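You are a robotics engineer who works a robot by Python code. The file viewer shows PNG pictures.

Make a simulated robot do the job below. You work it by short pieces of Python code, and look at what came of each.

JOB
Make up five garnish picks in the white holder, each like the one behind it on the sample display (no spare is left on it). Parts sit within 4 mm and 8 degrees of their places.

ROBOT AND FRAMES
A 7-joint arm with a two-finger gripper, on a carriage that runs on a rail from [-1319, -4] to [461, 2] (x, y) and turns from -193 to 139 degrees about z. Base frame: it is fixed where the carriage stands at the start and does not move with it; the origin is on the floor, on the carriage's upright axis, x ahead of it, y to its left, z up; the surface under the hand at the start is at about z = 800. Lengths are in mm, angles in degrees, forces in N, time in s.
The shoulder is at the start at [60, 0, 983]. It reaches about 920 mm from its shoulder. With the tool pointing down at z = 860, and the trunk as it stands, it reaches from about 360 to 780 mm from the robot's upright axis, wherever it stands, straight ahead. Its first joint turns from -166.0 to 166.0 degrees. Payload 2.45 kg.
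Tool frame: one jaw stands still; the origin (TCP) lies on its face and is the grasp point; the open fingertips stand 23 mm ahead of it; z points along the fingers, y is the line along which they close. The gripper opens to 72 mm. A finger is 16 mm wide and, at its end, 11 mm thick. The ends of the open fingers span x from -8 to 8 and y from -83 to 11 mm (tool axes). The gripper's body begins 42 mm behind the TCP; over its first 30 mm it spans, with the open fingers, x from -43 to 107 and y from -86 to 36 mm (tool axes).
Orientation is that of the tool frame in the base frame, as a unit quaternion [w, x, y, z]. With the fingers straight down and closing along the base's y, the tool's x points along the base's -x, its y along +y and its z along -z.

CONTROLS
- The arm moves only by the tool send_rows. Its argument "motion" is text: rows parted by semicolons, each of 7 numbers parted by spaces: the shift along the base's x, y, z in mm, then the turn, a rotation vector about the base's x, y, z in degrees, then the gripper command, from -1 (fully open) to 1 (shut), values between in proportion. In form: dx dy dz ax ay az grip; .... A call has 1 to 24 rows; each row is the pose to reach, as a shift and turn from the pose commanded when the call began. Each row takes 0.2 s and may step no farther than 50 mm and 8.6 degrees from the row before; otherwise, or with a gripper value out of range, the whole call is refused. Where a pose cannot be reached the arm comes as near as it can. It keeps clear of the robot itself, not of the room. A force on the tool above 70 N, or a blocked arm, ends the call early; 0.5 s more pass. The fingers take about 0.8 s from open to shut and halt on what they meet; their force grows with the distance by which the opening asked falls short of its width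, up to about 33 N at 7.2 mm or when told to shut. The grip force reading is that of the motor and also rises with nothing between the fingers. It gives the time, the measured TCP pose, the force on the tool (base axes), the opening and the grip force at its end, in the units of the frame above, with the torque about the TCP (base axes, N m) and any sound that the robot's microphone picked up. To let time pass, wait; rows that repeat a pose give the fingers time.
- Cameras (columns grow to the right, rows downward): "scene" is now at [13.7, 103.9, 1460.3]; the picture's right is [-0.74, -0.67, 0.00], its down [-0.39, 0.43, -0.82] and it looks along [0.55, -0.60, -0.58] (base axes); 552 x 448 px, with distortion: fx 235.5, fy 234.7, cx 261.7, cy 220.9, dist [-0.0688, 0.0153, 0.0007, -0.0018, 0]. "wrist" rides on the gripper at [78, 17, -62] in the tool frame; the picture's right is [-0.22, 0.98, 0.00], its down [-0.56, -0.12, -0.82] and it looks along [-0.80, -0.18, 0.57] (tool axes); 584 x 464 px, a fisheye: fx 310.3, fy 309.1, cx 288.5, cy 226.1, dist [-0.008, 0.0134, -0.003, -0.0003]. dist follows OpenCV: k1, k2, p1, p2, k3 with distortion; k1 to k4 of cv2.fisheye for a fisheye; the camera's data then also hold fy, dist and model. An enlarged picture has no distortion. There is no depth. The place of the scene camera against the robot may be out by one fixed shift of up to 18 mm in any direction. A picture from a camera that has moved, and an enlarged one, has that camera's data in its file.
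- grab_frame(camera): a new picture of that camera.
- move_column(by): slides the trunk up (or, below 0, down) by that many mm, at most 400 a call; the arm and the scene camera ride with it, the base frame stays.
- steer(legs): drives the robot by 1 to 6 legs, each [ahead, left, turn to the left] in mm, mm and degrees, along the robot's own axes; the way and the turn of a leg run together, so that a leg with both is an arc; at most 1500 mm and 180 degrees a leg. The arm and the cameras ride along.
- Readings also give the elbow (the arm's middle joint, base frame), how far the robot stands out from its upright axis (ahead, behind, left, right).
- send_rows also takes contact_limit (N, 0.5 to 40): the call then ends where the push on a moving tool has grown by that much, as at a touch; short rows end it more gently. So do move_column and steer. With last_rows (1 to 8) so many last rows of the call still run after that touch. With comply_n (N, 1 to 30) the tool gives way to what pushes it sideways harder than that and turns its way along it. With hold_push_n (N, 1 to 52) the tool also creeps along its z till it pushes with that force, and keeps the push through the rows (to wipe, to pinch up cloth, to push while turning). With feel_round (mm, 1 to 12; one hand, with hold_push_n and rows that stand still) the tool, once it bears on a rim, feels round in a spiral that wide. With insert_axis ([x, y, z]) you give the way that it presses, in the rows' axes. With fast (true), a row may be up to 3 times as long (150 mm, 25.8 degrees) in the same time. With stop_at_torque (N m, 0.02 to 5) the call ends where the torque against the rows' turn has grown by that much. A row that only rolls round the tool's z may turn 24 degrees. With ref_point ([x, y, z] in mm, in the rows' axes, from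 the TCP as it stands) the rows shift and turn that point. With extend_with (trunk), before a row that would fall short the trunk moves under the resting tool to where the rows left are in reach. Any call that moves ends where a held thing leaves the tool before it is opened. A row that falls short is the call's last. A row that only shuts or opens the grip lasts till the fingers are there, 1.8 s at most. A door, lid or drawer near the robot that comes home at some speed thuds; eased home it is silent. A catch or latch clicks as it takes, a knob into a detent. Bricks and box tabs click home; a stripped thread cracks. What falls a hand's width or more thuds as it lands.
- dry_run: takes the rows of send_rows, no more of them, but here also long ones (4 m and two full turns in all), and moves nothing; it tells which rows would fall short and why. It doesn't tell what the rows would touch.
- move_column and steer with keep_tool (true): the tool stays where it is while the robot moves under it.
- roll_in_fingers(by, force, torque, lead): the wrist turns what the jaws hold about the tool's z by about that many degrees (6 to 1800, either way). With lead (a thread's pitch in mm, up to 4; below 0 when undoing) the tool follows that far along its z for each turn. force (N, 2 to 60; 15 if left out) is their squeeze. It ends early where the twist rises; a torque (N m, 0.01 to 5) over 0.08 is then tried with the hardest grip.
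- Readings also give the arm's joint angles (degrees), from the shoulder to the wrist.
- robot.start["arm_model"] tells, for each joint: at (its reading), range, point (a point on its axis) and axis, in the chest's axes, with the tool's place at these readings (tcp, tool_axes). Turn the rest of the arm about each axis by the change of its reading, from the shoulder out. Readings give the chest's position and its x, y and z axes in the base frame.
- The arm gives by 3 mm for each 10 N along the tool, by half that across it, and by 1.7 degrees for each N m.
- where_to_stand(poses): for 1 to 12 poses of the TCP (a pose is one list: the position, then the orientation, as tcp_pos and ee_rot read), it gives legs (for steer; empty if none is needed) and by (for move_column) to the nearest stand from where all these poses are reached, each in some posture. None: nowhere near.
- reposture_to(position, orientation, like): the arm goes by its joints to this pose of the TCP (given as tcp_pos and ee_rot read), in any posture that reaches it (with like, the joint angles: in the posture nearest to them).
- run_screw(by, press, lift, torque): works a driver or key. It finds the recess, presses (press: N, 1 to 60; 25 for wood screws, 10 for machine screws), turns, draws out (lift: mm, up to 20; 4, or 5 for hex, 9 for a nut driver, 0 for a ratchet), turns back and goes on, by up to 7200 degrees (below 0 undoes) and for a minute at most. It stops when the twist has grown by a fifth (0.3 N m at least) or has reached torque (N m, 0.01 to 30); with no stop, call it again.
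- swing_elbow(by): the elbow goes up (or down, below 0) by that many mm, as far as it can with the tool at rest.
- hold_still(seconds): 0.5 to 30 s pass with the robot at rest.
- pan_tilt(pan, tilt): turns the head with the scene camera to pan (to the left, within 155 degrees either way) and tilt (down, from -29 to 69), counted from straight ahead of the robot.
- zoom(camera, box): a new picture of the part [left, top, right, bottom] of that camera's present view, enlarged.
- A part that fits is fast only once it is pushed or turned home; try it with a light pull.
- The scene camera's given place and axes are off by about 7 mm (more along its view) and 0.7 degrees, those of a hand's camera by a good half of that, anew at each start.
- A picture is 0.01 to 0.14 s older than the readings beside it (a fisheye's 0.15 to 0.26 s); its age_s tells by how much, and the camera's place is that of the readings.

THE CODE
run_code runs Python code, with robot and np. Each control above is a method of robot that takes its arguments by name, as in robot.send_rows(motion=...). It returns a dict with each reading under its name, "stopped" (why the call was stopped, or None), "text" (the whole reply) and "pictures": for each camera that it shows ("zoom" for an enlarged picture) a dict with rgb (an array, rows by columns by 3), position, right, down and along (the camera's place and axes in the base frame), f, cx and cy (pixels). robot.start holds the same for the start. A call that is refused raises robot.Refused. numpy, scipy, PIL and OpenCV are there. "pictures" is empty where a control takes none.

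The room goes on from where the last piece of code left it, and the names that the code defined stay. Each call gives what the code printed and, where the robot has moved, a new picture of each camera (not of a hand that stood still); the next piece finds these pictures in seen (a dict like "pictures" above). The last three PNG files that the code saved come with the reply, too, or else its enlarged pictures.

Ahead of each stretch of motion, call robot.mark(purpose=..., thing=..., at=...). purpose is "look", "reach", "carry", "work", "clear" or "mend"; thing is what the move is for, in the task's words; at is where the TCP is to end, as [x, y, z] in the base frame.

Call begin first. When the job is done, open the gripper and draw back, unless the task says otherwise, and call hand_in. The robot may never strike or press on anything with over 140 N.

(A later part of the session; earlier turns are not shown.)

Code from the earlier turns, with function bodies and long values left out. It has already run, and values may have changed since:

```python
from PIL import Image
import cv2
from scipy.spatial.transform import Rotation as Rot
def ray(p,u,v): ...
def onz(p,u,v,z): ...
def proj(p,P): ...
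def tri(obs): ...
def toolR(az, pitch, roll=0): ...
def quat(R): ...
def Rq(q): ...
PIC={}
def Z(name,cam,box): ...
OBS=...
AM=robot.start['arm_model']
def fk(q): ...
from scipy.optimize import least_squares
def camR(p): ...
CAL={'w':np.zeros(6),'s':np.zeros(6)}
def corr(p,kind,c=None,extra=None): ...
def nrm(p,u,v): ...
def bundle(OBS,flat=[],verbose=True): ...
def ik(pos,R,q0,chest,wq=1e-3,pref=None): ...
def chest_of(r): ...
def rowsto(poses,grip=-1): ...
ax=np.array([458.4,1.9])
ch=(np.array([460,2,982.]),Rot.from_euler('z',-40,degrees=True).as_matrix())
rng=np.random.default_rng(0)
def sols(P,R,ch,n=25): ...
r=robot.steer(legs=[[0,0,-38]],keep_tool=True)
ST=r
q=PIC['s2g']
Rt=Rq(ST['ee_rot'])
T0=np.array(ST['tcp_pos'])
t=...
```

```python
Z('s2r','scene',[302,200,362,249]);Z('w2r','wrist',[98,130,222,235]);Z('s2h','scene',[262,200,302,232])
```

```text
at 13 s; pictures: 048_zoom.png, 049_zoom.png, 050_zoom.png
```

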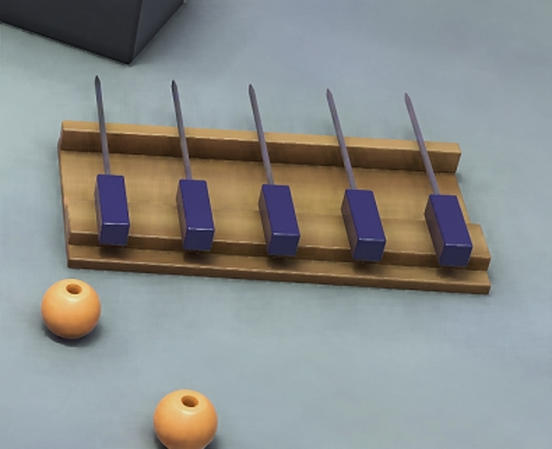

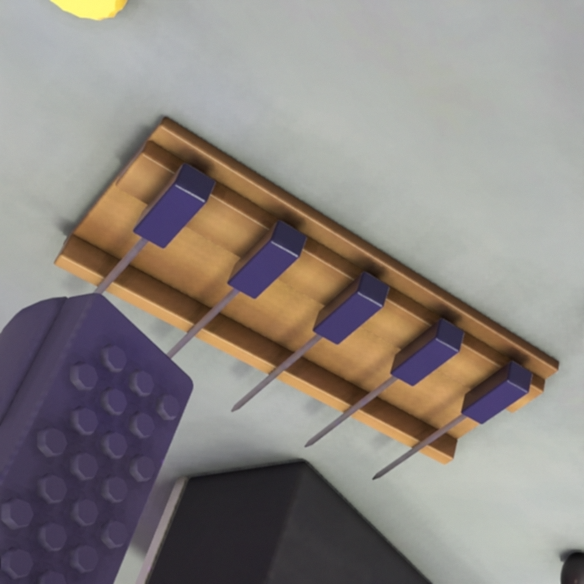

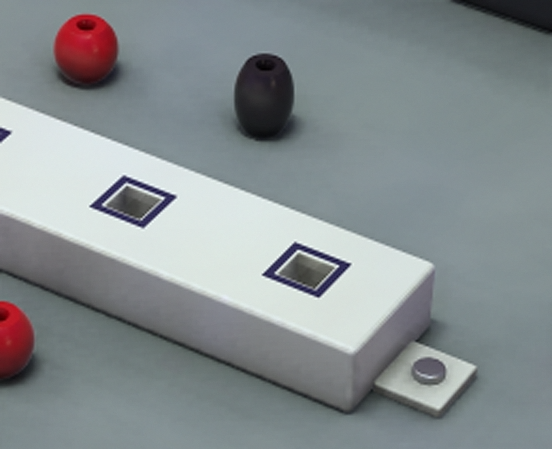

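```python
def add(n,*o): OBS.setdefault(n,[]).extend(o)
for n,(u,v) in dict(h0=(196,156.5),h1=(260.5,181),h2=(327.5,207),h3=(399,235),h4=(474.5,265),b1=(76,141),b2=(158,117),g4=(267,115),r4=(378.5,169.5),b4=(455.5,189.5),o1=(139,216),b3=(274,276),r3=(340,295),r1=(148.5,301),r2=(157.5,424)).items(): add(n,('s2a',u,v))
add('o2',('s2r',71.5,308.5));add('o3',('s2r',185.5,420))
add('tip0',('s2r',97,75),('w2r',373,479));add('tip1',('s2r',173.5,79.5),('w2r',305,446.5));add('tip2',('s2r',251,84),('w2r',231,411))
# top-face corners of the handles: near left/right, far left/right
H={0:[((102,224),(128,225),(96,175),(122,176)),((531,373),(511,362),(482,424),(463,412))],
   1:[((187,229),(214,230),(179,180),(206,181)),((463,333),(441,321),(412,385),(391,373))],
   2:[((272,234),(299,235),(261,184),(288,186)),((389,288),(364,276),(338,344),(313,331))],
   3:[((358,239),(386,240),(344,190),(372,191)),((302,253),(276,241),(254,298),(228,283))],
   4:[((445,244),(472,245),(427,195),(455,196)),((206,199),(176,184),(163,249),(133,232))]}
for i in (3,4):
    for j,nm in enumerate(['nl','nr','fl','fr']):
        add(f'p{i}{nm}',('s2r',*H[i][0][j]),('w2r',*H[i][1][j]))
add('hcA',('s2h',356,352),('s1a',417,337),('w1b',176,178) if 0 else ('s0c',345,202))
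add('hcB',('s2h',434,264),('s1a',460,324),('s0c',387,181))
add('hcAb',('s2h',352,412),('s1a',408,355))
FL=[(['h0','h1','h2','h3','h4','hcA','hcB'],0.3),(['b1','b2','b3','b4','g1','g2','g4'],0.7),(['r2','r3','r4'],0.7),(['y1','y2','y3'],0.7),(['o1','o2','o3'],0.7),(['tip0','tip1','tip2'],0.5),([f'p{i}{m}' for i in (3,4) for m in ('nl','nr','fl','fr')],0.5)]
PT,cal=bundle(OBS,flat=FL)
def setcal(cal):
    global SH
    CAL['w']=cal[:6];CAL['s']=cal[6:12];SH=cal[12:15]
setcal(cal)
def C(p,kind=None):
    if isinstance(p,str): kind=p[0];p=PIC[p]
    q=corr(p,kind)
    if kind=='s': q['position']=q['position']+SH
    return q
zt=PT['h0'][2]
print([onz(C('s2h'),u,v,zt) for u,v in [(278,273),(301,251),(336,264),(315,288)]])
print([onz(C('s2h'),u,v,zt) for u,v in [(262,275),(297,243),(351,263),(318,298)]])
# sample
for a,b in [((394,140),(329,145)),((316,121),(283,131)),((242,104),(239,118)),((172,87),(198,107)),((104,71),(158,95))]:
    print(tri([(C('s2s'),*a),(C('s0b'),*b)]))
for a,b in [((378,284),(332,259)),((379,259),(332,240))]:
    print(tri([(C('s2s'),*a),(C('s0b'),*b)]))
```

```text
cost 43.04846546003361 cw [-0.5, 0.66, 0.07, -0.27, 0.3, 0.05] cs [1.9, -1.26, 3.91, 0.04, -0.12, 0.08] sh [-3.5  7.4 -4.7]
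h4 [ 932.  -572.7  871.7] [3.  3.2 3. ] 745
h3 [ 992.7 -572.8  871.7] [3.2 3.3 3. ] 785
h2 [1053.  -572.2  871.6] [3.3 3.4 3. ] 826
h1 [1113.  -572.   871.7] [3.5 3.5 3. ] 871
h0 [1173.1 -571.7  871.6] [3.7 3.6 3. ] 916
b4 [ 997.1 -658.3  860. ] [3.3 3.6 3.2] 852
r4 [1061.4 -652.1  857.5] [3.5 3.7 3.1] 890
g4 [1176.7 -664.5  859.9] [4.  3.9 3.3] 980
g3 [1188.2 -612.7  860.8] [4.3 3.9 3.4] 954
b2 [1247.5 -613.3  859.6] [4.2 3.9 3.3] 1001
b1 [1276.8 -549.1  859.9] [4.3 3.9 3.3] 987
g2 [1390.4 -503.1  859.8] [5.  4.  3.3] 1060
o1 [1169.9 -500.3  859.7] [3.8 3.5 3. ] 871
b3 [1046.6 -498.7  859.9] [3.4 3.4 3.2] 772
r3 [ 999.2 -509.7  857.2] [3.2 3.4 3.1] 744
r1 [1098.9 -428.   861.2] [3.4 3.3 3.1] 771
r2 [1020.  -344.6  856.9] [3.2 3.1 3. ] 660
g1 [1360.  -332.4  859.8] [5.2 3.7 3.3] 962
o2 [ 812.5 -562.2  859.7] [2.8 3.1 2.9] 666
o3 [ 745.9 -525.8  859.7] [2.7 2.9 2.9] 601
y1 [ 614.3 -664.8  857. ] [2.8 3.1 3. ] 685
y2 [ 599.9 -572.4  856.5] [2.8 3.1 3. ] 591
y3 [ 573.9 -399.2  856.8] [2.7 2.8 3. ] 417
tip0 [ 871.8 -713.6  869.6] [3.1 3.4 3. ] 826
tip1 [ 840.1 -730.7  869.7] [3.1 3.4 3.1] 826
tip2 [ 808.1 -747.8  869.8] [3.1 3.5 3.1] 827
p3nl [ 724.1 -655.1  874.6] [2.9 3.2 3. ] 709
p3nr [ 714.6 -660.1  875.5] [2.9 3.2 3.1] 710
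p3fl [ 741.5 -687.6  874.2] [3.  3.3 3.1] 745
p3fr [ 731.1 -692.2  874.7] [2.9 3.3 3.1] 746
p4nl [ 692.4 -673.4  874.5] [2.9 3.2 3.1] 715
p4nr [ 683.  -678.7  875. ] [2.9 3.3 3.1] 717
p4fl [ 710.1 -704.8  874.3] [2.9 3.4 3.1] 750
p4fr [ 699.8 -709.8  874.6] [2.9 3.4 3.1] 752
hcA [ 901.2 -547.2  871.5] [2.9 3.2 3. ] 705
hcB [ 902.6 -596.2  871.6] [3.  3.3 3. ] 745
hcAb [ 895.7 -536.8  859. ] [5.3 9.3 8.6] 694
[array([ 938.4, -565.5,  871.6]), array([ 938.2, -578.6,  871.6]), array([ 926.5, -578.9,  871.6]), array([ 925.8, -565.4,  871.6])]
[array([ 941.7, -562.1,  871.6]), array([ 941.1, -581.3,  871.6]), array([ 923.1, -581.8,  871.6]), array([ 922.7, -561.8,  871.6])]
(array([ 936.2, -795.9, 1066. ]), [0.2, 0.2])
(array([ 995.7, -794.9, 1067. ]), [0.1, 0.1])
(array([1054.6, -793. , 1067.7]), [0.6, 0.4])
(array([1114.7, -793.5, 1067.2]), [0.1, 0.1])
(array([1175.5, -793.3, 1067.5]), [0.3, 0.2])
(array([ 930.1, -788.3,  961.5]), [1.0, 0.8])
(array([ 934. , -793.1,  978.1]), [0.5, 0.4])
at 13 s; pictures: none, as the robot has not moved
```

```python
from PIL import ImageDraw
def overlay(q,pts,name,lines=(),scale=1,col=(0,255,0)):
    im=Image.fromarray(np.asarray(q['rgb']).astype(np.uint8))
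    if scale!=1: im=im.resize((int(im.width*scale),int(im.height*scale)),Image.BICUBIC)
    d=ImageDraw.Draw(im)
    f=lambda P:(proj(q,P)+0.5)*scale-0.5
    for P in pts:
        u,v=f(P)[0];d.line([u-4,v,u+4,v],fill=col);d.line([u,v-4,u,v+4],fill=col)
    for L in lines:
        L=np.array(L,float);S=np.concatenate([np.linspace(L[i],L[i+1],8) for i in range(len(L)-1)])
        d.line([tuple(x) for x in f(S)],fill=col)
    im.save(name)
q=Z('w2f','wrist',[40,110,340,330])
Rt=Rq(ST['ee_rot']);T0=np.array(ST['tcp_pos'])
tf=lambda t:T0+Rt.apply(t)
overlay(C('w2f'),[tf([0,0,0])],'a.png',lines=[tf([[8,0,-42],[8,0,23],[8,11,23],[8,11,-42]]),tf([[8,0,23],[-8,0,23],[-8,0,-42]]),tf([[8,-72,-42],[8,-72,23],[-8,-72,23],[-8,-72,-42]]),tf([[8,-72,23],[8,-83,23],[8,-83,-42]])],scale=1.6)
q=PIC['w2f'];print(Rt.inv().apply(q['position']-T0),Rt.inv().apply(camR(q).T).round(4).tolist())
```

```text
[ 79.1  17.5 -61.7] [[-0.2187, 0.9758, -0.001], [-0.5604, -0.1264, -0.8185], [-0.7988, -0.1785, 0.5745]]
at 13 s; pictures: a.png
```

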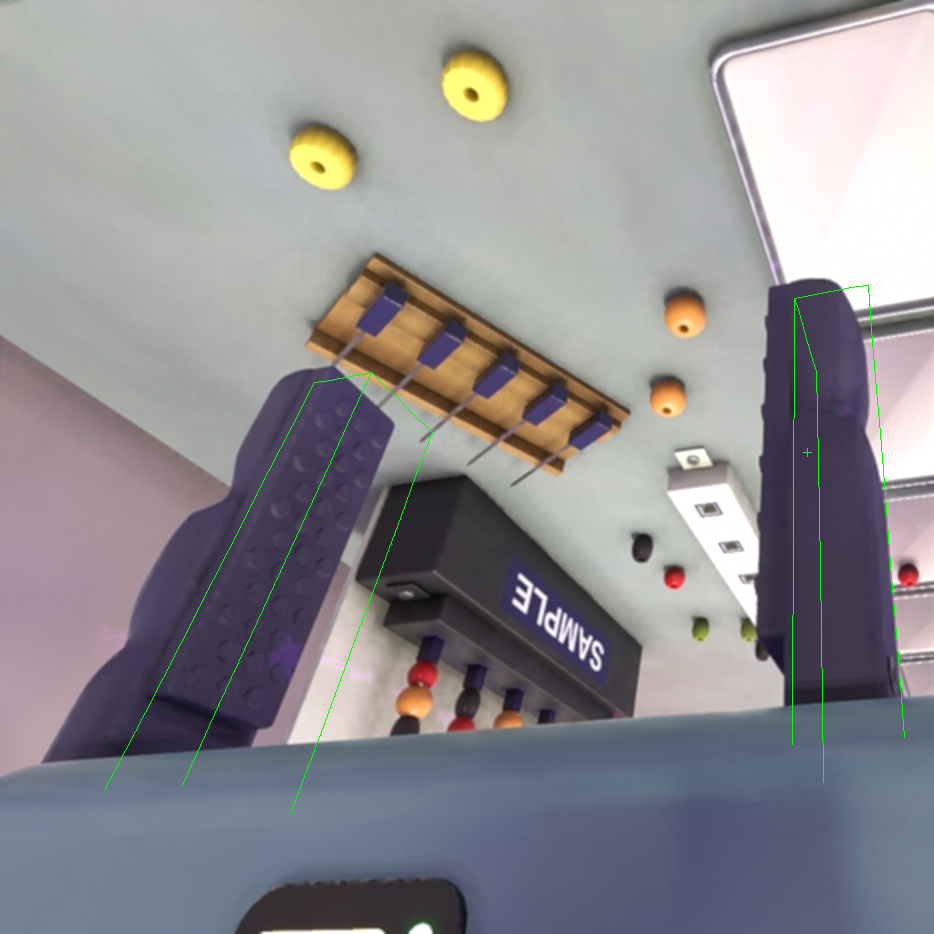

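```python
from scipy.spatial.transform import Slerp
CMD={'P':np.array(ST['tcp_pos'],float),'R':Rq(ST['ee_rot']),'g':-1.0}
def gcmd(wd): return float(np.clip(1-wd/36.,-1,1))
def plan(wps,v=42.,wv=7.5,ease=True,blend=0.0):
    # wps: list of (P,R,g or None[,speed factor]); returns rows as absolute poses
    Ps=[CMD['P']];Rs=[CMD['R']];gs=[CMD['g']];ts=[0.]
    for w_ in wps:
        P,R,g=np.array(w_[0],float),w_[1],w_[2];k=w_[3] if len(w_)>3 else 1.
        dt=max(np.linalg.norm(P-Ps[-1])/v,np.degrees((R*Rs[-1].inv()).magnitude())/wv,1e-3)/k
        Ps.append(P);Rs.append(R);gs.append(gs[-1] if g is None else g);ts.append(ts[-1]+dt)
    ts=np.array(ts);T=ts[-1];Ps=np.array(Ps)
    sl=Slerp(ts,Rot.concatenate(Rs))
    if ease and T>1.5:
        n=int(np.ceil(T+1.0));wt=np.ones(n);wt[0]=0.55;wt[-1]=0.45
    else:
        n=max(1,int(np.ceil(T)));wt=np.ones(n)
    tt=np.clip(np.cumsum(wt)/wt.sum()*T,0,T)
    return [(np.array([np.interp(t,ts,Ps[:,i]) for i in range(3)]),sl(t),float(np.interp(t,ts,gs))) for t in tt]
def txt(rows):
    return '; '.join(' '.join('%.3f'%x for x in [*(P-CMD['P']),*(R*CMD['R'].inv()).as_rotvec(degrees=True),g]) for P,R,g in rows)
def sync():
    CMD['P']=np.array(ST['tcp_pos'],float);CMD['R']=Rq(ST['ee_rot'])
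def show(r):
    e=np.array(r['tcp_pos'])-CMD['P'];ea=(Rq(r['ee_rot'])*CMD['R'].inv()).as_rotvec(degrees=True)
    print('t',r['clock'],'tcp',r['tcp_pos'],'err',e,ea.round(2).tolist(),'F',r['force'],'w',r['grip_width'],r['grip_force'],'q',r['joint angles'],'elb',r['elbow'],'chz',r['chest position'][2],'stop',r['stopped'])
    ex=[l for l in r['text'].split('\n') if not any(l.startswith(k) for k in('clock','tcp_pos','ee_rot','force:','ft_torque','grip_','joint angles','elbow','trunk travel','robot x','stands out','chest','head pan'))]
    if ex: print('  ',ex)
def send(rows,**kw):
    global ST
    for i in range(0,len(rows),24):
        part=rows[i:i+24]
        ST=robot.send_rows(motion=txt(part),**kw)
        CMD['P'],CMD['R'],CMD['g']=part[-1]
        show(ST)
        if ST['stopped']:
            sync();break
    return ST
def go(wps,v=42.,wv=7.5,ease=True,**kw): return send(plan(wps,v,wv,ease),**kw)
def dry(rows):
    k=max(1,int(np.ceil(len(rows)/24)));rr=rows[::-1][::k][::-1]
    return robot.dry_run(motion=txt(rr))['text']
def snap(name,cam='wrist'):
    PIC[name]=robot.grab_frame(camera=cam)['pictures'][cam];return PIC[name]
pdir=np.array([np.cos(np.radians(-61.2)),np.sin(np.radians(-61.2)),0])
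Hc4=np.array([696.3,-691.7,868.6])
Rg=toolR(-61.2,80,180)
Pg=Hc4-Rg.apply([0,-6-4,19])
Ppre=Pg+[0,0,55]
rows=plan([(Ppre+[-25,45,90],Rg,gcmd(30)),(Ppre,Rg,gcmd(24))])
print(len(rows),Ppre,dry(rows))
robot.mark(purpose='reach',thing='pick, as a tool to draw the far olives nearer',at=Pg.tolist())
send(rows)
snap('w3');Z('w3a','wrist',[130,60,400,320]);Z('s3a','scene',[300,170,400,251])
```

```text
12 [ 703.5 -684.   942.3] every row is in reach
t 16.2 tcp [702.4, -681.3, 942.7] err [-1.1  2.7  0.4] [0.23, -0.14, 0.0] F [-0.3, 1.0, 0.3] w 23.9 0.1 q [33.4, 49.8, -5.4, 63.9, -10.6, 67.0, -34.9] elb [609.7, -352.0, 1215.9] chz 982.4 stop None
   ["joints allow a turn about the tool's z of: [280.0, -160.0]"]
at 16 s; pictures: scene, wrist, 055_zoom.png, 056_zoom.png
```

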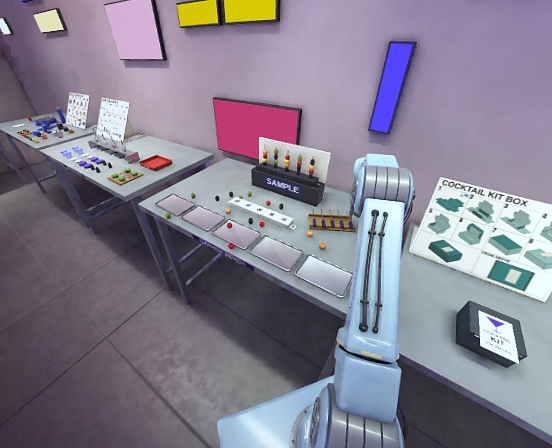

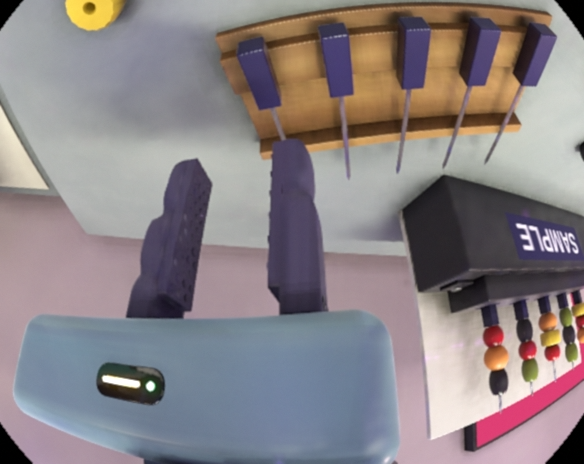

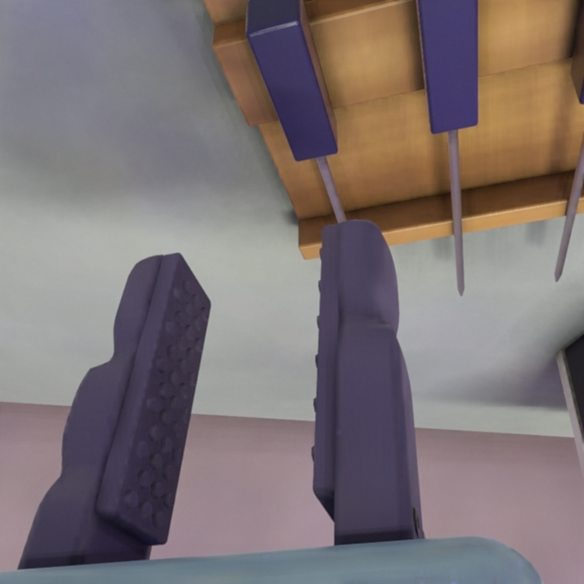

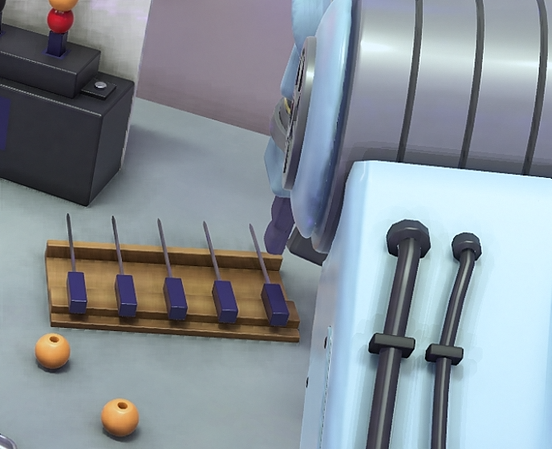

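```python
Z('w3b','wrist',[215,5,395,185]);Z('w3c','wrist',[385,5,565,185]);Z('w3d','wrist',[430,270,584,424])
def tcp_from(p):
    Mt=np.array([[-0.2187,0.9758,-0.001],[-0.5604,-0.1264,-0.8185],[-0.7988,-0.1785,0.5745]]).T
    return camR(p)@Mt.T
print(Rq(ST['ee_rot']).inv().apply(PIC['w3b']['position']-np.array(ST['tcp_pos'])), Rq(ST['ee_rot']).inv().apply(camR(PIC['w3b']).T).round(4).tolist())
for k in('w3b','w3c'):
    print(k,{n:proj(C(k),PT[n])[0].round().tolist() for n in PT if n[0]=='p' or n[:3]=='tip'})
print(robot.dry_run(motion='0 0 0 0 0 0 0.3')['text'])
```

```text
[ 74.9  16.9 -60.5] [[-0.2181, 0.9759, 0.0022], [-0.5613, -0.1236, -0.8183], [-0.7983, -0.1797, 0.5748]]
w3b {'tip0': [788.0, 520.0], 'tip1': [647.0, 541.0], 'tip2': [512.0, 561.0], 'p3nl': [410.0, 160.0], 'p3nr': [338.0, 180.0], 'p3fl': [409.0, 358.0], 'p3fr': [349.0, 368.0], 'p4nl': [172.0, 223.0], 'p4nr': [108.0, 242.0], 'p4fl': [227.0, 394.0], 'p4fr': [170.0, 405.0]}
w3c {'tip0': [174.0, 560.0], 'tip1': [119.0, 568.0], 'tip2': [67.0, 576.0], 'p3nl': [27.0, 420.0], 'p3nr': [-2.0, 428.0], 'p3fl': [26.0, 497.0], 'p3fr': [3.0, 501.0], 'p4nl': [-66.0, 444.0], 'p4nr': [-91.0, 452.0], 'p4fl': [-45.0, 511.0], 'p4fr': [-67.0, 515.0]}
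every row is in reach
at 16 s; pictures: scene, wrist, 058_zoom.png, 059_zoom.png, 060_zoom.png
```

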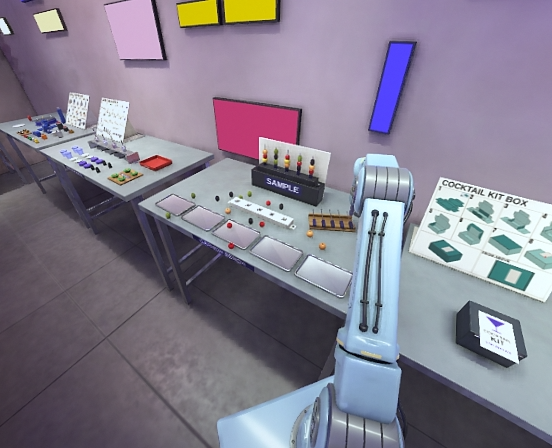

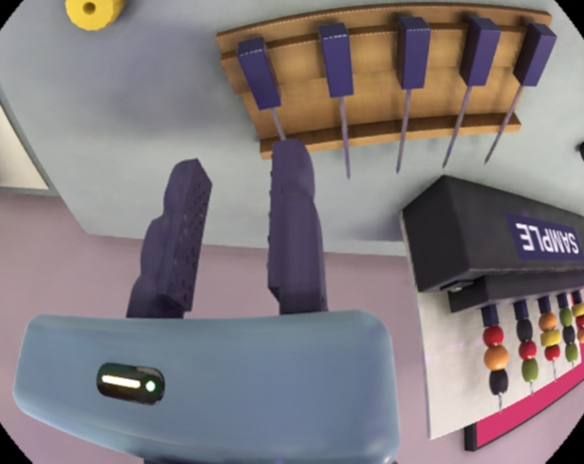

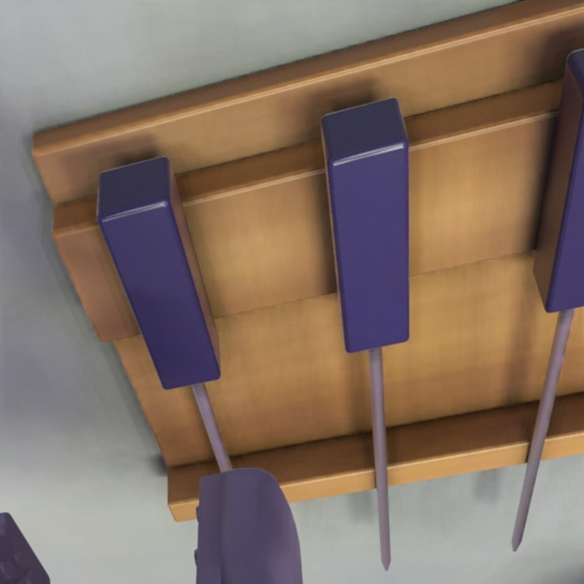

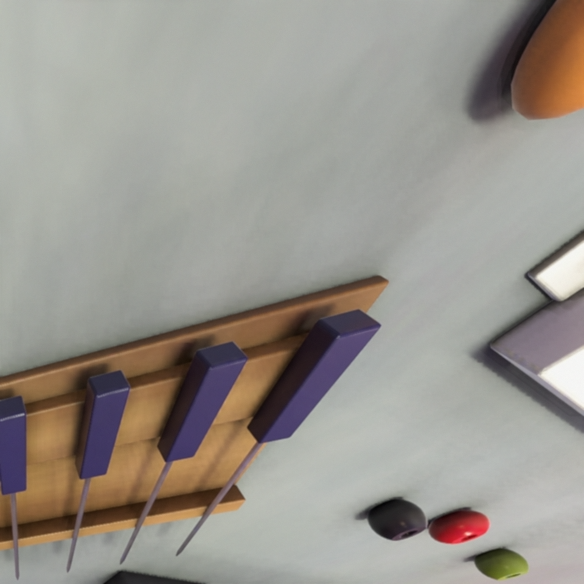

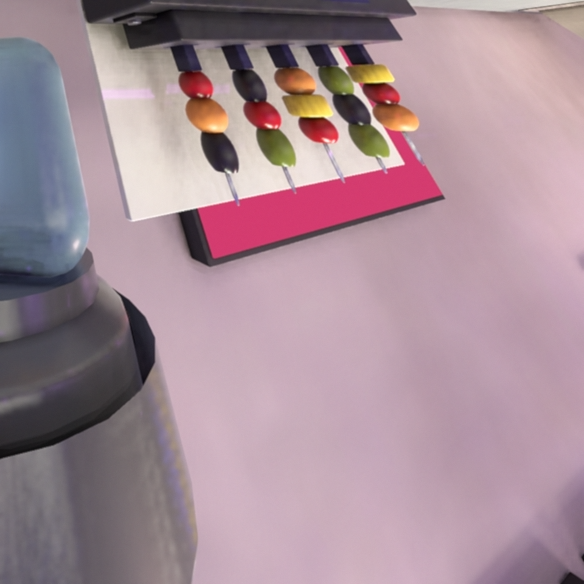

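```python
add('p3nl',('w3b',409,145));add('p3nr',('w3b',330,163));add('p3fl',('w3b',409,341));add('p3fr',('w3b',345,352))
add('p4nl',('w3b',169,203));add('p4nr',('w3b',98,221));add('p4fl',('w3b',220,378));add('p4fr',('w3b',164,389))
add('tip3',('w3b',387,571),('s2r',328,88));add('tip2',('w3b',514,552),('w3c',68,572));add('tip1',('w3c',121,564));add('tip0',('w3c',177,556))
add('b4',('w3c',397,519));add('r4',('w3c',459,526));add('g4',('w3c',501,563))
add('y1',('w3',95,5))
OBS['y1'].pop()
OBS.pop('hcAb')
add('st4',('s2s',394,140),('s0b',329,145),('w3d',239,206));add('st3',('s2s',316,121),('s0b',283,131),('w3d',296,194));add('st2',('s2s',242,104),('s0b',239,118),('w3d',345,183))
FL[5]=(['tip0','tip1','tip2','tip3'],0.4)
PT,cal=bundle(OBS,flat=FL);setcal(cal)
print(CMD['R'].inv().apply(PIC['w3b']['position']-CMD['P']))
```

```text
cost 59.94312192971501 cw [1.98, 0.39, 0.36, -0.27, 0.39, 0.1] cs [1.5, -1.08, 4.08, -0.01, -0.16, 0.06] sh [-2.7  8.9 -5.1]
h4 [ 932.  -568.3  871.9] [1.8 1.7 2.6] 741
h3 [ 992.5 -568.3  871.9] [2.  1.8 2.7] 781
h2 [1052.5 -567.6  871.8] [2.2 2.  2.7] 823
h1 [1112.3 -567.3  871.9] [2.4 2.1 2.7] 867
h0 [1172.2 -566.9  871.8] [2.6 2.2 2.7] 913
b4 [ 996.5 -653.1  860.4] [2.1 1.9 2.7] 848
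r4 [1060.6 -646.8  857.9] [2.3 2.  2.7] 885
g4 [1175.5 -659.1  860.3] [2.8 2.3 2.8] 975
g3 [1187.2 -607.6  861.2] [3.4 2.5 3. ] 950
b2 [1246. -608.  860.] [3.1 2.4 2.8] 996
b1 [1275.2 -544.   860.4] [3.3 2.5 2.8] 982
g2 [1388.3 -497.9  860.3] [4.  2.8 2.8] 1056
o1 [1169.2 -495.9  859.8] [2.7 2.3 2.7] 868
b3 [1046.  -494.2  860.3] [2.2 2.1 2.8] 769
r3 [ 998.9 -505.3  857.6] [2.1 2.  2.8] 741
r1 [1098.1 -423.7  861.7] [2.4 2.1 2.8] 768
r2 [1019.5 -340.7  857.4] [2.1 1.9 2.7] 657
g1 [1358.8 -327.8  860.2] [4.2 2.7 2.8] 959
o2 [ 813.  -558.1  859.7] [1.5 1.5 2.6] 663
o3 [ 746.6 -522.   859.7] [1.3 1.4 2.6] 598
y1 [ 615.2 -660.8  857. ] [1.3 1.8 2.8] 681
y2 [ 600.8 -568.6  856.5] [1.4 1.8 2.8] 588
y3 [ 574.6 -395.8  856.8] [1.5 1.5 2.8] 414
tip0 [ 872.1 -709.2  869.4] [1.7 1.6 2.6] 823
tip1 [ 840.5 -726.3  869.5] [1.7 1.6 2.6] 822
tip2 [ 808.6 -743.4  869.6] [1.6 1.6 2.6] 823
p3nl [ 725.9 -653.1  873.4] [1.4 1.2 2.6] 708
p3nr [ 715.6 -658.1  874.1] [1.3 1.2 2.6] 708
p3fl [ 742.6 -684.   873.3] [1.4 1.3 2.6] 742
p3fr [ 731.8 -689.   873.8] [1.4 1.3 2.6] 743
p4nl [ 693.9 -670.5  873.4] [1.3 1.2 2.6] 712
p4nr [ 683.9 -675.6  874.1] [1.2 1.2 2.6] 714
p4fl [ 710.6 -701.1  873.5] [1.3 1.3 2.6] 747
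p4fr [ 700.5 -706.3  873.8] [1.3 1.3 2.6] 748
hcA [ 901.3 -543.   871.7] [1.6 1.7 2.7] 702
hcB [ 902.7 -591.7  871.7] [1.7 1.8 2.7] 741
tip3 [ 777.3 -760.4  869.6] [1.5 1.7 2.6] 826
st4 [ 934.4 -788.8 1067.1] [2.  2.  2.6] 923
st3 [ 994.1 -788.4 1067.5] [2.1 2.1 2.6] 955
st2 [1053.4 -787.5 1067.6] [2.4 2.3 2.7] 989
[ 77.5  17.1 -61.6]
at 16 s; pictures: none, as the robot has not moved
```

```python
Z('w3f','wrist',[160,125,325,290])
q=PIC['w2f'];im=Image.fromarray(q['rgb']).crop((150,200,290,340)).resize((840,840),Image.BICUBIC);im=Image.fromarray(np.clip(np.array(im)*1.8,0,255).astype(np.uint8));im.save('a.png')
q=PIC['w3f'];im=Image.fromarray(np.clip(q['rgb']*1.8,0,255).astype(np.uint8)).resize((1168,1168),Image.BICUBIC);im.save('b.png')
```

```text
at 16 s; pictures: a.png, b.png
```

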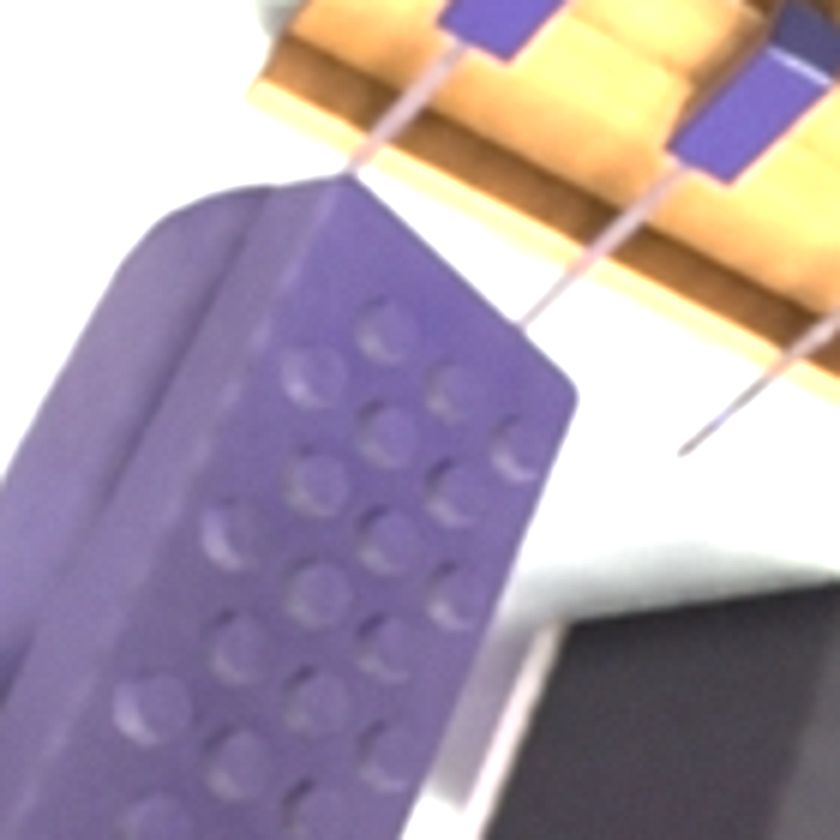

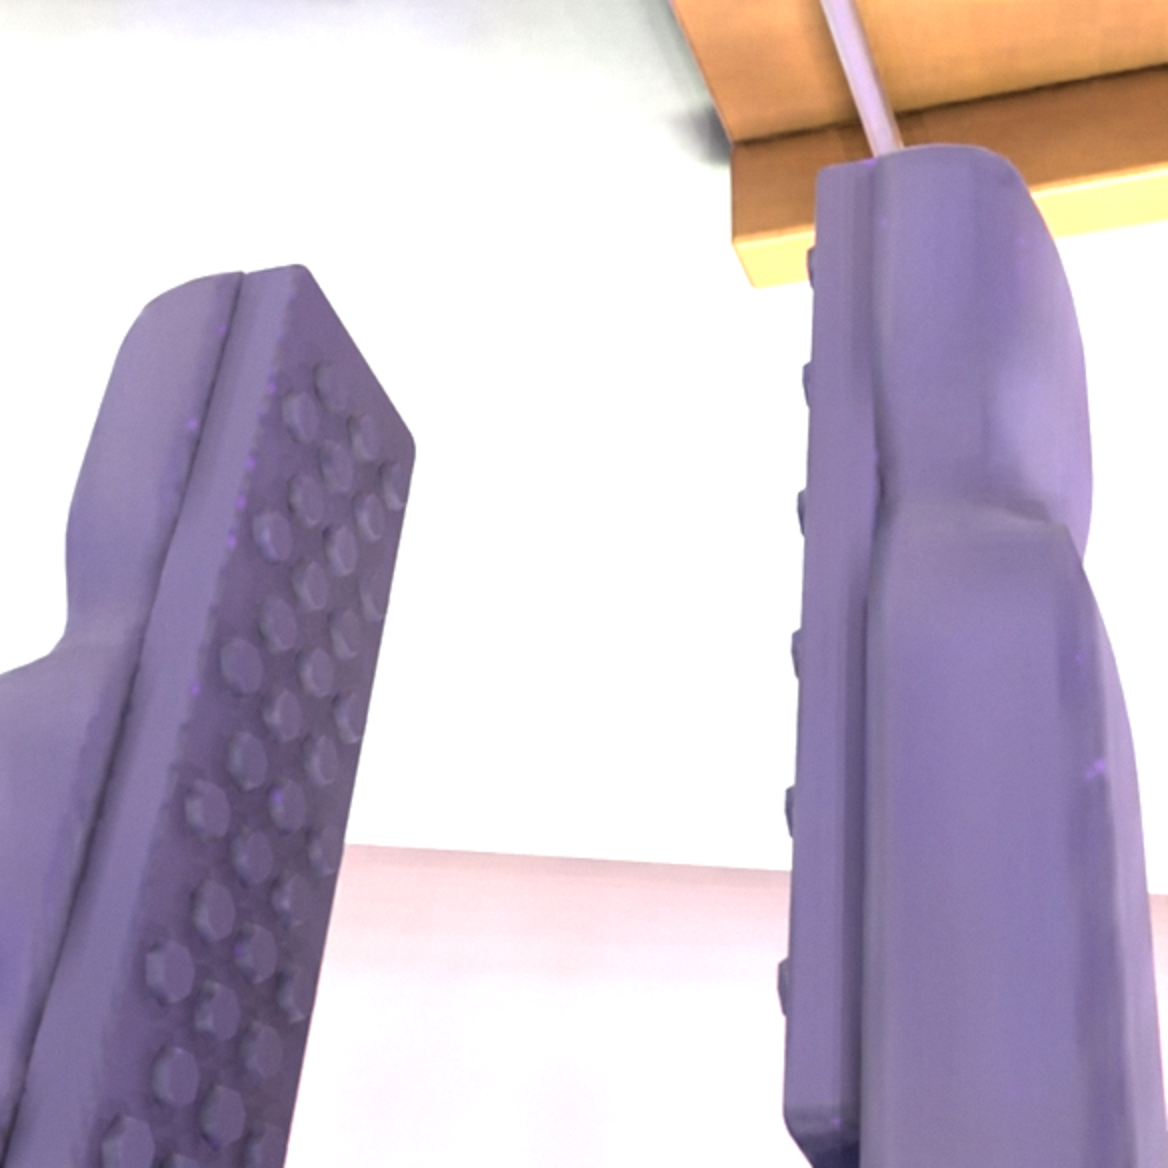

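```python
TC=np.array([77.8,17.1,-61.7])
MC=np.array([[-0.2184,0.9759,0.0],[-0.5608,-0.1255,-0.8184],[-0.7986,-0.1787,0.5746]]).T
U,_,Vt=np.linalg.svd(MC);MC=U@Vt
FOBS=[('w2f',207.3,228.3,(8,-71.9-.4,23)),('w2f',246.4,264.9,(-8,-71.9-.4,23)),('w3f',151.8,130.8,(8,-23.9-.4,23)),('w3f',208.3,220.8,(-8,-23.9-.4,23)),('w3f',408.8,83.3,(8,.4,23))]
FD=[(nrm(PIC[a],u,v),np.array(t,float)) for a,u,v,t in FOBS]
def fres(cw):
    Rw=Rot.from_rotvec(np.radians(cw[3:])).as_matrix();out=[]
    for d,t in FD:
        c=(MC@Rw).T@(t-TC-MC@cw[:3]);out.append(np.cross(c,d))
    return np.concatenate(out)
s=least_squares(lambda c:np.concatenate([fres(np.r_[c,cal[3:6]])/0.3]),np.zeros(3));print(s.x,(s.fun*.3).round(2).tolist(),MC@s.x)
s=least_squares(lambda c:np.concatenate([fres(c)/0.3,c[3:]/0.4]),np.zeros(6));print(s.x.round(2).tolist(),(s.fun*.3).round(2).tolist())
```

```text
[6.2 1.  0. ] [-0.01, 1.1, 0.18, 0.37, 0.8, 0.28, -0.64, -1.98, -0.65, -0.01, -2.37, -0.34, 0.3, 2.55, 0.73] [-1.9  5.9 -0.8]
[8.46, 0.18, 2.37, -0.28, -0.79, -0.48] [-0.17, 1.14, 0.09, 0.28, 0.68, 0.22, -0.61, -1.76, -0.59, 0.18, -2.39, -0.29, 0.35, 2.44, 0.7, -0.21, -0.59, -0.36]
at 16 s; pictures: none, as the robot has not moved
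```

```python
def toolray(a,u,v,cw):
    Rw=Rot.from_rotvec(np.radians(cw[3:])).as_matrix();return TC+MC@cw[:3],MC@Rw@nrm(PIC[a],u,v)
for cw in (np.zeros(6),cal[:6]):
  for a,u,v,t in FOBS:
    o,d=toolray(a,u,v,cw);print(t,'on z=23:',o+d*(23-o[2])/d[2],'on x:',o+d*(t[0]-o[0])/d[0])
  print()
```

```text
(8, -72.30000000000001, 23) on z=23: [ 11.1 -76.8  23. ] on x: [  8.  -81.2  27. ]
(-8, -72.30000000000001, 23) on z=23: [ -4.  -76.7  23. ] on x: [ -8.  -81.3  27.2]
(8, -24.299999999999997, 23) on z=23: [ 11.  -32.8  23. ] on x: [  8.  -35.1  26.8]
(-8, -24.299999999999997, 23) on z=23: [ -3.9 -32.8  23. ] on x: [ -8.  -35.3  27.3]
(8, 0.4, 23) on z=23: [11.1 -3.3 23. ] on x: [ 8.  -4.2 27. ]

(8, -72.30000000000001, 23) on z=23: [  9.2 -74.4  23. ] on x: [  8.  -76.1  24.5]
(-8, -72.30000000000001, 23) on z=23: [ -6.  -74.4  23. ] on x: [ -8.  -76.6  25. ]
(8, -24.299999999999997, 23) on z=23: [  9.1 -30.5  23. ] on x: [  8.  -31.3  24.4]
(-8, -24.299999999999997, 23) on z=23: [ -5.9 -30.4  23. ] on x: [ -8.  -31.7  25.2]
(8, 0.4, 23) on z=23: [ 9.3 -0.9 23. ] on x: [ 8.  -1.3 24.6]
at 16 s; pictures: none, as the robot has not moved
```

```python
def fres2(cw):
    Rw=Rot.from_rotvec(np.radians(cw[3:])).as_matrix();o=TC+MC@cw[:3];P=[]
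    for d,t in FD:
        dd=MC@Rw@d;P.append(o+dd*(23-o[2])/dd[2])
    return np.array([(P[0][0]+P[1][0]+P[2][0]+P[3][0])/4/0.7,(P[4][1]-0.3)/0.5])
def vname(a):
    import re
    return re.match(r'[ws]\d+',a).group(0)
def bundle(OBS,flat=[],verbose=True,pr=None,sp=0.5):
    names=list(OBS);views=sorted({vname(a) for o in OBS.values() for a,_,_ in o})
    X0=np.array([PT[n] if n in PT else tri([(C(a),u,v) for a,u,v in OBS[n]])[0] for n in names])
    rows=[(i,a,views.index(vname(a)),nrm(PIC[a],u,v),PIC[a]['f']) for i,n in enumerate(names) for a,u,v in OBS[n]]
    I=np.array([r_[0] for r_ in rows]);K=np.array([r_[2] for r_ in rows]);D=np.array([r_[3] for r_ in rows]);F=np.minimum(np.array([r_[4] for r_ in rows]),1500.)
    M=np.array([camR(PIC[r_[1]]) for r_ in rows]);P0=np.array([PIC[r_[1]]['position'] for r_ in rows]);W=np.array([r_[1][0]=='w' for r_ in rows])
    dist=np.linalg.norm(X0[I]-P0,axis=1);sig=np.hypot(0.8/F,0.25/dist)
    nv=len(views);FI=[([names.index(n) for n in grp if n in names],s_) for grp,s_ in flat]
    def res(x):
        cw,cs,sh=x[:6],x[6:12],x[12:15];ex=x[15:15+6*nv].reshape(nv,6);X=x[15+6*nv:].reshape(-1,3)
        out=[cw[:3]/2.5,cw[3:]/0.3,cs[:3]/4,cs[3:]/0.45,sh/8,(ex[:,:3]/sp).ravel(),(ex[:,3:]/0.1).ravel(),fres2(cw)]
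        Rw=Rot.from_rotvec(np.radians(cw[3:])).as_matrix();Rs=Rot.from_rotvec(np.radians(cs[3:])).as_matrix()
        Re=Rot.from_rotvec(np.radians(ex[:,3:])).as_matrix()
        tt=np.where(W[:,None],cw[:3],cs[:3]);RR=np.where(W[:,None,None],Rw,Rs)
        pos=P0+np.einsum('nij,nj->ni',M,tt)+ex[K,:3]+np.where(W[:,None],0,sh)
        c=np.einsum('nji,nj->ni',Re[K]@M@RR,X[I]-pos);c/=np.linalg.norm(c,axis=1)[:,None]
        out.append((np.cross(c,D)/sig[:,None]).ravel())
        for ii,s_ in FI:
            zz=X[ii,2];out.append((zz-zz.mean())/s_)
        return np.concatenate(out)
    s=least_squares(res,np.concatenate([cal,np.zeros(6*nv),X0.ravel()]),loss='soft_l1',f_scale=2,x_scale='jac',max_nfev=40)
    x=s.x;X=x[15+6*nv:].reshape(-1,3)
    sd=np.sqrt(np.diag(np.linalg.inv(s.jac.T@s.jac)))
    if verbose:
        print('cost',round(s.cost,1),'cw',x[:6].round(2).tolist(),sd[:6].round(2).tolist(),'cs',x[6:12].round(2).tolist(),'sh',x[12:15])
        e=np.linalg.norm(s.fun[17+6*nv:17+6*nv+3*len(rows)].reshape(-1,3),axis=1)
        print('worst',[(names[I[j]],rows[j][1],round(e[j],1)) for j in np.argsort(-e)[:6]])
        print('views',{v:x[15+6*k:15+6*k+3].round(1).tolist() for k,v in enumerate(views)})
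        for i,n in enumerate(names):
            if pr is None or any(n.startswith(t) for t in pr):print(n,X[i],sd[15+6*nv+3*i:][:3],round(np.hypot(X[i,0]-458.5,X[i,1]-1.9)))
    return dict(zip(names,X)),x[:15]
PT,cal=bundle(OBS,flat=FL);setcal(cal)
```

```text
cost 44.7 cw [3.49, 1.35, 0.05, -0.27, 0.33, 0.05] [0.57, 0.66, 1.42, 0.11, 0.14, 0.12] cs [1.39, -0.65, 3.04, 0.04, -0.17, 0.03] sh [-1.8  9.5 -4.7]
worst [('p3nl', 'w2r', np.float64(3.1)), ('p3nr', 'w2r', np.float64(2.9)), ('hcA', 's0c', np.float64(1.9)), ('p4nl', 'w2r', np.float64(1.5)), ('hcB', 's1a', np.float64(1.4)), ('p4fl', 's2r', np.float64(1.3))]
views {'s0': [0.0, -0.0, 0.0], 's1': [0.1, 0.1, -0.1], 's2': [-0.1, -0.0, 0.0], 'w0': [0.0, 0.1, -0.0], 'w1': [-0.2, -0.0, 0.0], 'w2': [0.2, -0.1, 0.2], 'w3': [-0.0, -0.0, -0.1]}
h4 [ 933.5 -568.   872.4] [1.4 1.7 1.6] 742
h3 [ 994.1 -568.   872.4] [1.6 1.8 1.6] 782
h2 [1054.3 -567.3  872.4] [1.8 1.9 1.6] 824
h1 [1114.1 -567.   872.4] [2.  2.1 1.7] 868
h0 [1174.2 -566.6  872.4] [2.3 2.3 1.7] 914
b4 [ 998.4 -653.2  860.8] [1.7 2.  1.7] 849
r4 [1062.6 -646.9  858.3] [1.9 2.1 1.7] 886
g4 [1177.9 -659.2  860.6] [2.4 2.4 1.9] 977
g3 [1189.3 -607.5  861.6] [3.2 2.6 2.2] 952
b2 [1248.4 -608.   860.4] [2.7 2.5 1.9] 998
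b1 [1277.6 -543.8  860.7] [2.9 2.5 2. ] 984
g2 [1390.9 -497.6  860.6] [3.7 2.8 2. ] 1058
o1 [1171.1 -495.4  860.2] [2.4 2.3 1.7] 869
b3 [1047.8 -493.8  860.6] [2.  2.  1.9] 770
r3 [1000.5 -504.9  858. ] [1.8 2.  1.9] 742
r1 [1099.9 -423.2  862. ] [2.2 2.  2. ] 770
r2 [1021.  -340.   857.8] [1.9 1.8 1.8] 658
g1 [1360.7 -327.2  860.5] [4.1 2.5 2. ] 960
o2 [ 814.3 -557.8  860.3] [1.2 1.5 1.6] 663
o3 [ 747.7 -521.5  860.2] [1.1 1.3 1.6] 598
y1 [ 615.9 -660.5  857.8] [1.2 1.8 1.9] 681
y2 [ 601.6 -568.2  857.5] [1.4 1.7 1.9] 588
y3 [ 575.2 -395.   857.7] [1.4 1.3 1.9] 414
tip0 [ 873.7 -709.2  870. ] [1.3 1.7 1.5] 823
tip1 [ 842.1 -726.3  870.1] [1.3 1.7 1.5] 823
tip2 [ 810.2 -743.6  870.1] [1.2 1.7 1.5] 824
p3nl [ 727.1 -652.8  873.8] [1.  1.3 1.5] 708
p3nr [ 717.1 -658.   874.4] [0.9 1.3 1.5] 709
p3fl [ 743.9 -684.1  873.9] [1.  1.4 1.5] 743
p3fr [ 733.3 -689.1  874.2] [1.  1.4 1.5] 744
p4nl [ 695.  -670.5  873.8] [0.9 1.3 1.5] 713
p4nr [ 685.1 -675.7  874.4] [0.8 1.3 1.5] 715
p4fl [ 712.  -701.3  874. ] [0.9 1.5 1.5] 747
p4fr [ 701.8 -706.5  874.2] [0.9 1.5 1.5] 749
hcA [ 902.7 -543.   872.2] [1.4 1.8 1.6] 703
hcB [ 904.2 -592.1  872.3] [1.4 1.8 1.6] 743
tip3 [ 778.7 -760.7  870.1] [1.1 1.9 1.6] 827
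st4 [ 936.1 -788.9 1068. ] [1.5 2.1 1.5] 924
st3 [ 996.  -788.5 1068.4] [1.7 2.2 1.6] 956
st2 [1055.5 -787.7 1068.4] [1.9 2.4 1.7] 990
at 16 s; pictures: none, as the robot has not moved
```

```python
pdir=np.array([np.cos(np.radians(-61.3)),np.sin(np.radians(-61.3)),0])
near4=np.array([690.0,-673.1,868.4])
Rg=toolR(-61.3,80,180)
Gp=near4+12*pdir
Pg=Gp-Rg.apply([0,-6-1.3,19.3]);print(Pg)
robot.mark(purpose='reach',thing='pick, as a tool to draw the far olives nearer',at=Pg.tolist())
rows=plan([(Pg+[0,0,25],Rg,None),(Pg,Rg,None,0.5)],v=30)
rows+=[(Pg,Rg,gcmd(24))]
send(rows)
snap('w4');Z('w4a','wrist',[160,100,360,330])
print(CMD['R'].inv().apply(PIC['w4']['position']-CMD['P']))
```

```text
[ 700.6 -677.2  887.4]
t 17.4 tcp [699.8, -675.4, 887.3] err [-0.8  1.8 -0.1] [0.23, -0.14, 0.1] F [0.6, -0.2, -0.7] w 23.9 0.1 q [33.7, 52.0, -4.6, 69.4, -7.6, 57.7, -32.7] elb [616.1, -361.8, 1204.3] chz 982.4 stop None
   ["joints allow a turn about the tool's z of: [260.0, -160.0]"]
[ 78.3  16.6 -62.4]
at 17 s; pictures: scene, wrist, 066_zoom.png
```

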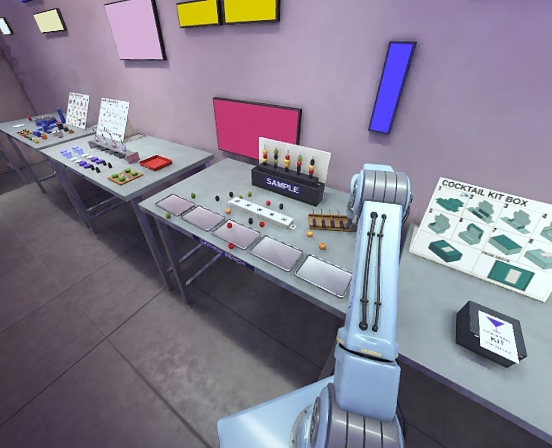

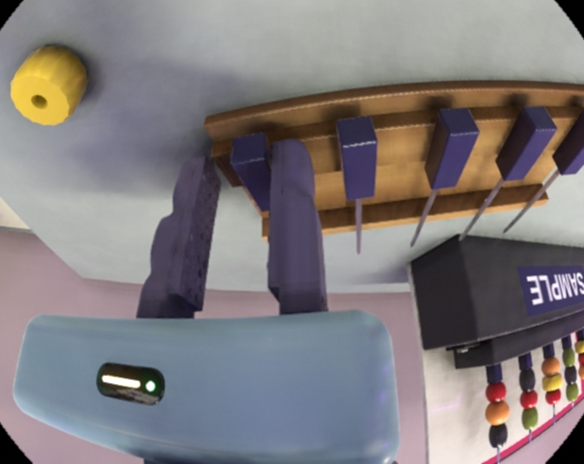

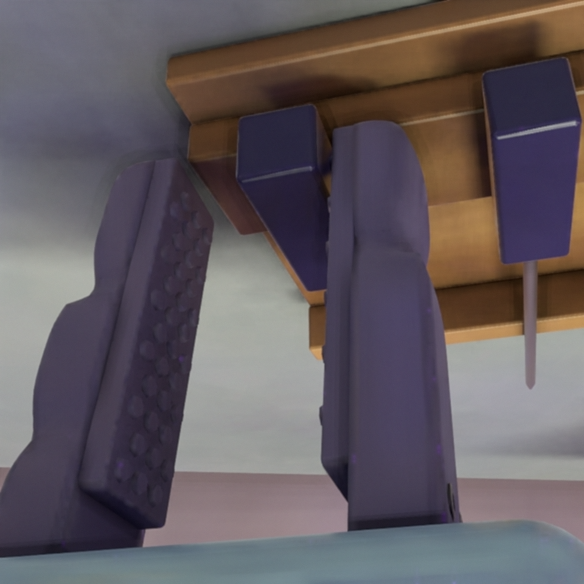

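```python
def fkw(r):
    cp,cR=chest_of(r);P,M,_=fk(r['joint angles']);return cp+cR@P
print('fk',fkw(ST),ST['tcp_pos'],CMD['P'],PIC['w4']['position'],PIC['w4']['age_s'])
r=robot.hold_still(seconds=0.5);show(r)
snap('w5');print('fk',fkw(r),PIC['w5']['position'],PIC['w5']['age_s'],CMD['R'].inv().apply(PIC['w5']['position']-CMD['P']))
a=cv2.cvtColor(PIC['w4']['rgb'],cv2.COLOR_RGB2GRAY).astype(np.float32);b=cv2.cvtColor(PIC['w5']['rgb'],cv2.COLOR_RGB2GRAY).astype(np.float32)
print(cv2.phaseCorrelate(a[70:200,330:560],b[70:200,330:560]),cv2.phaseCorrelate(a[140:310,130:225],b[140:310,130:225]))
```

```text
fk [ 701.1 -675.7  887.8] [699.8, -675.4, 887.3] [ 700.6 -677.2  887.4] [ 672.9 -592.1  935.3] 0.196
t 17.9 tcp [699.9, -675.3, 887.6] err [-0.7  1.9  0.2] [0.23, -0.14, 0.1] F [1.1, -0.5, 0.1] w 23.9 0.0 q [33.7, 52.0, -4.6, 69.4, -7.6, 57.7, -32.7] elb [616.1, -361.8, 1204.3] chz 982.4 stop None
   ['mean force: [0.35, -0.21, 0.2]']
fk [ 701.  -675.6  887.8] [ 673.  -592.1  935.5] 0.205 [ 78.2  16.7 -62.6]
((0.12486820447256264, 0.9244138433998188), 0.9587999182571599) ((-0.03293337666465135, 0.09608855335399369), 0.9643596201031296)
at 18 s; pictures: scene, wrist
```

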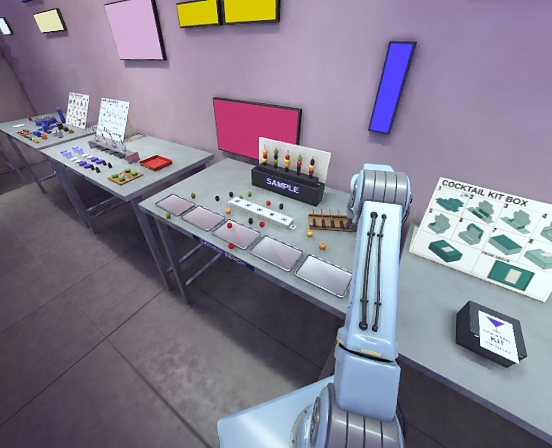

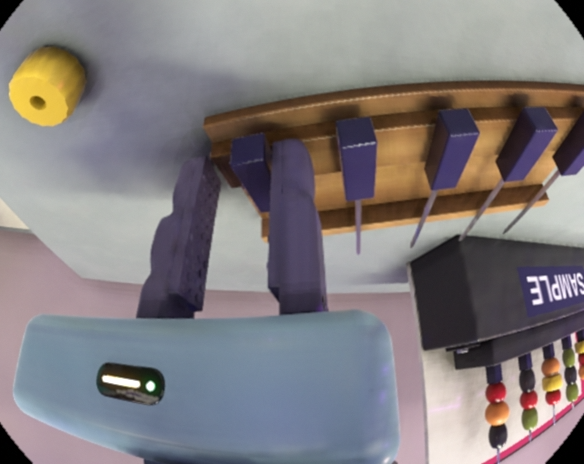

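```python
q=Z('w5a','wrist',[215,100,385,270])
im=Image.fromarray(np.clip(q['rgb']*1.6,0,255).astype(np.uint8)).resize((1168,1168),Image.BICUBIC);im.save('b.png')
for n in ['p4nl','p4nr','p4fl','p4fr','p3nl','p3nr','p3fl','p3fr','tip3']:print(n,proj(C('w5a'),PT[n])[0]*2)
```

```text
p4nl [352.2 439.7]
p4nr [143.7 481.7]
p4fl [497.5 760.2]
p4fr [332.6 783.5]
p3nl [1089.6  312.4]
p3nr [852.6 358.4]
p3fl [1051.4  682.9]
p3fr [866.8 707.5]
tip3 [ 949.1 1062.5]
at 18 s; pictures: b.png
```

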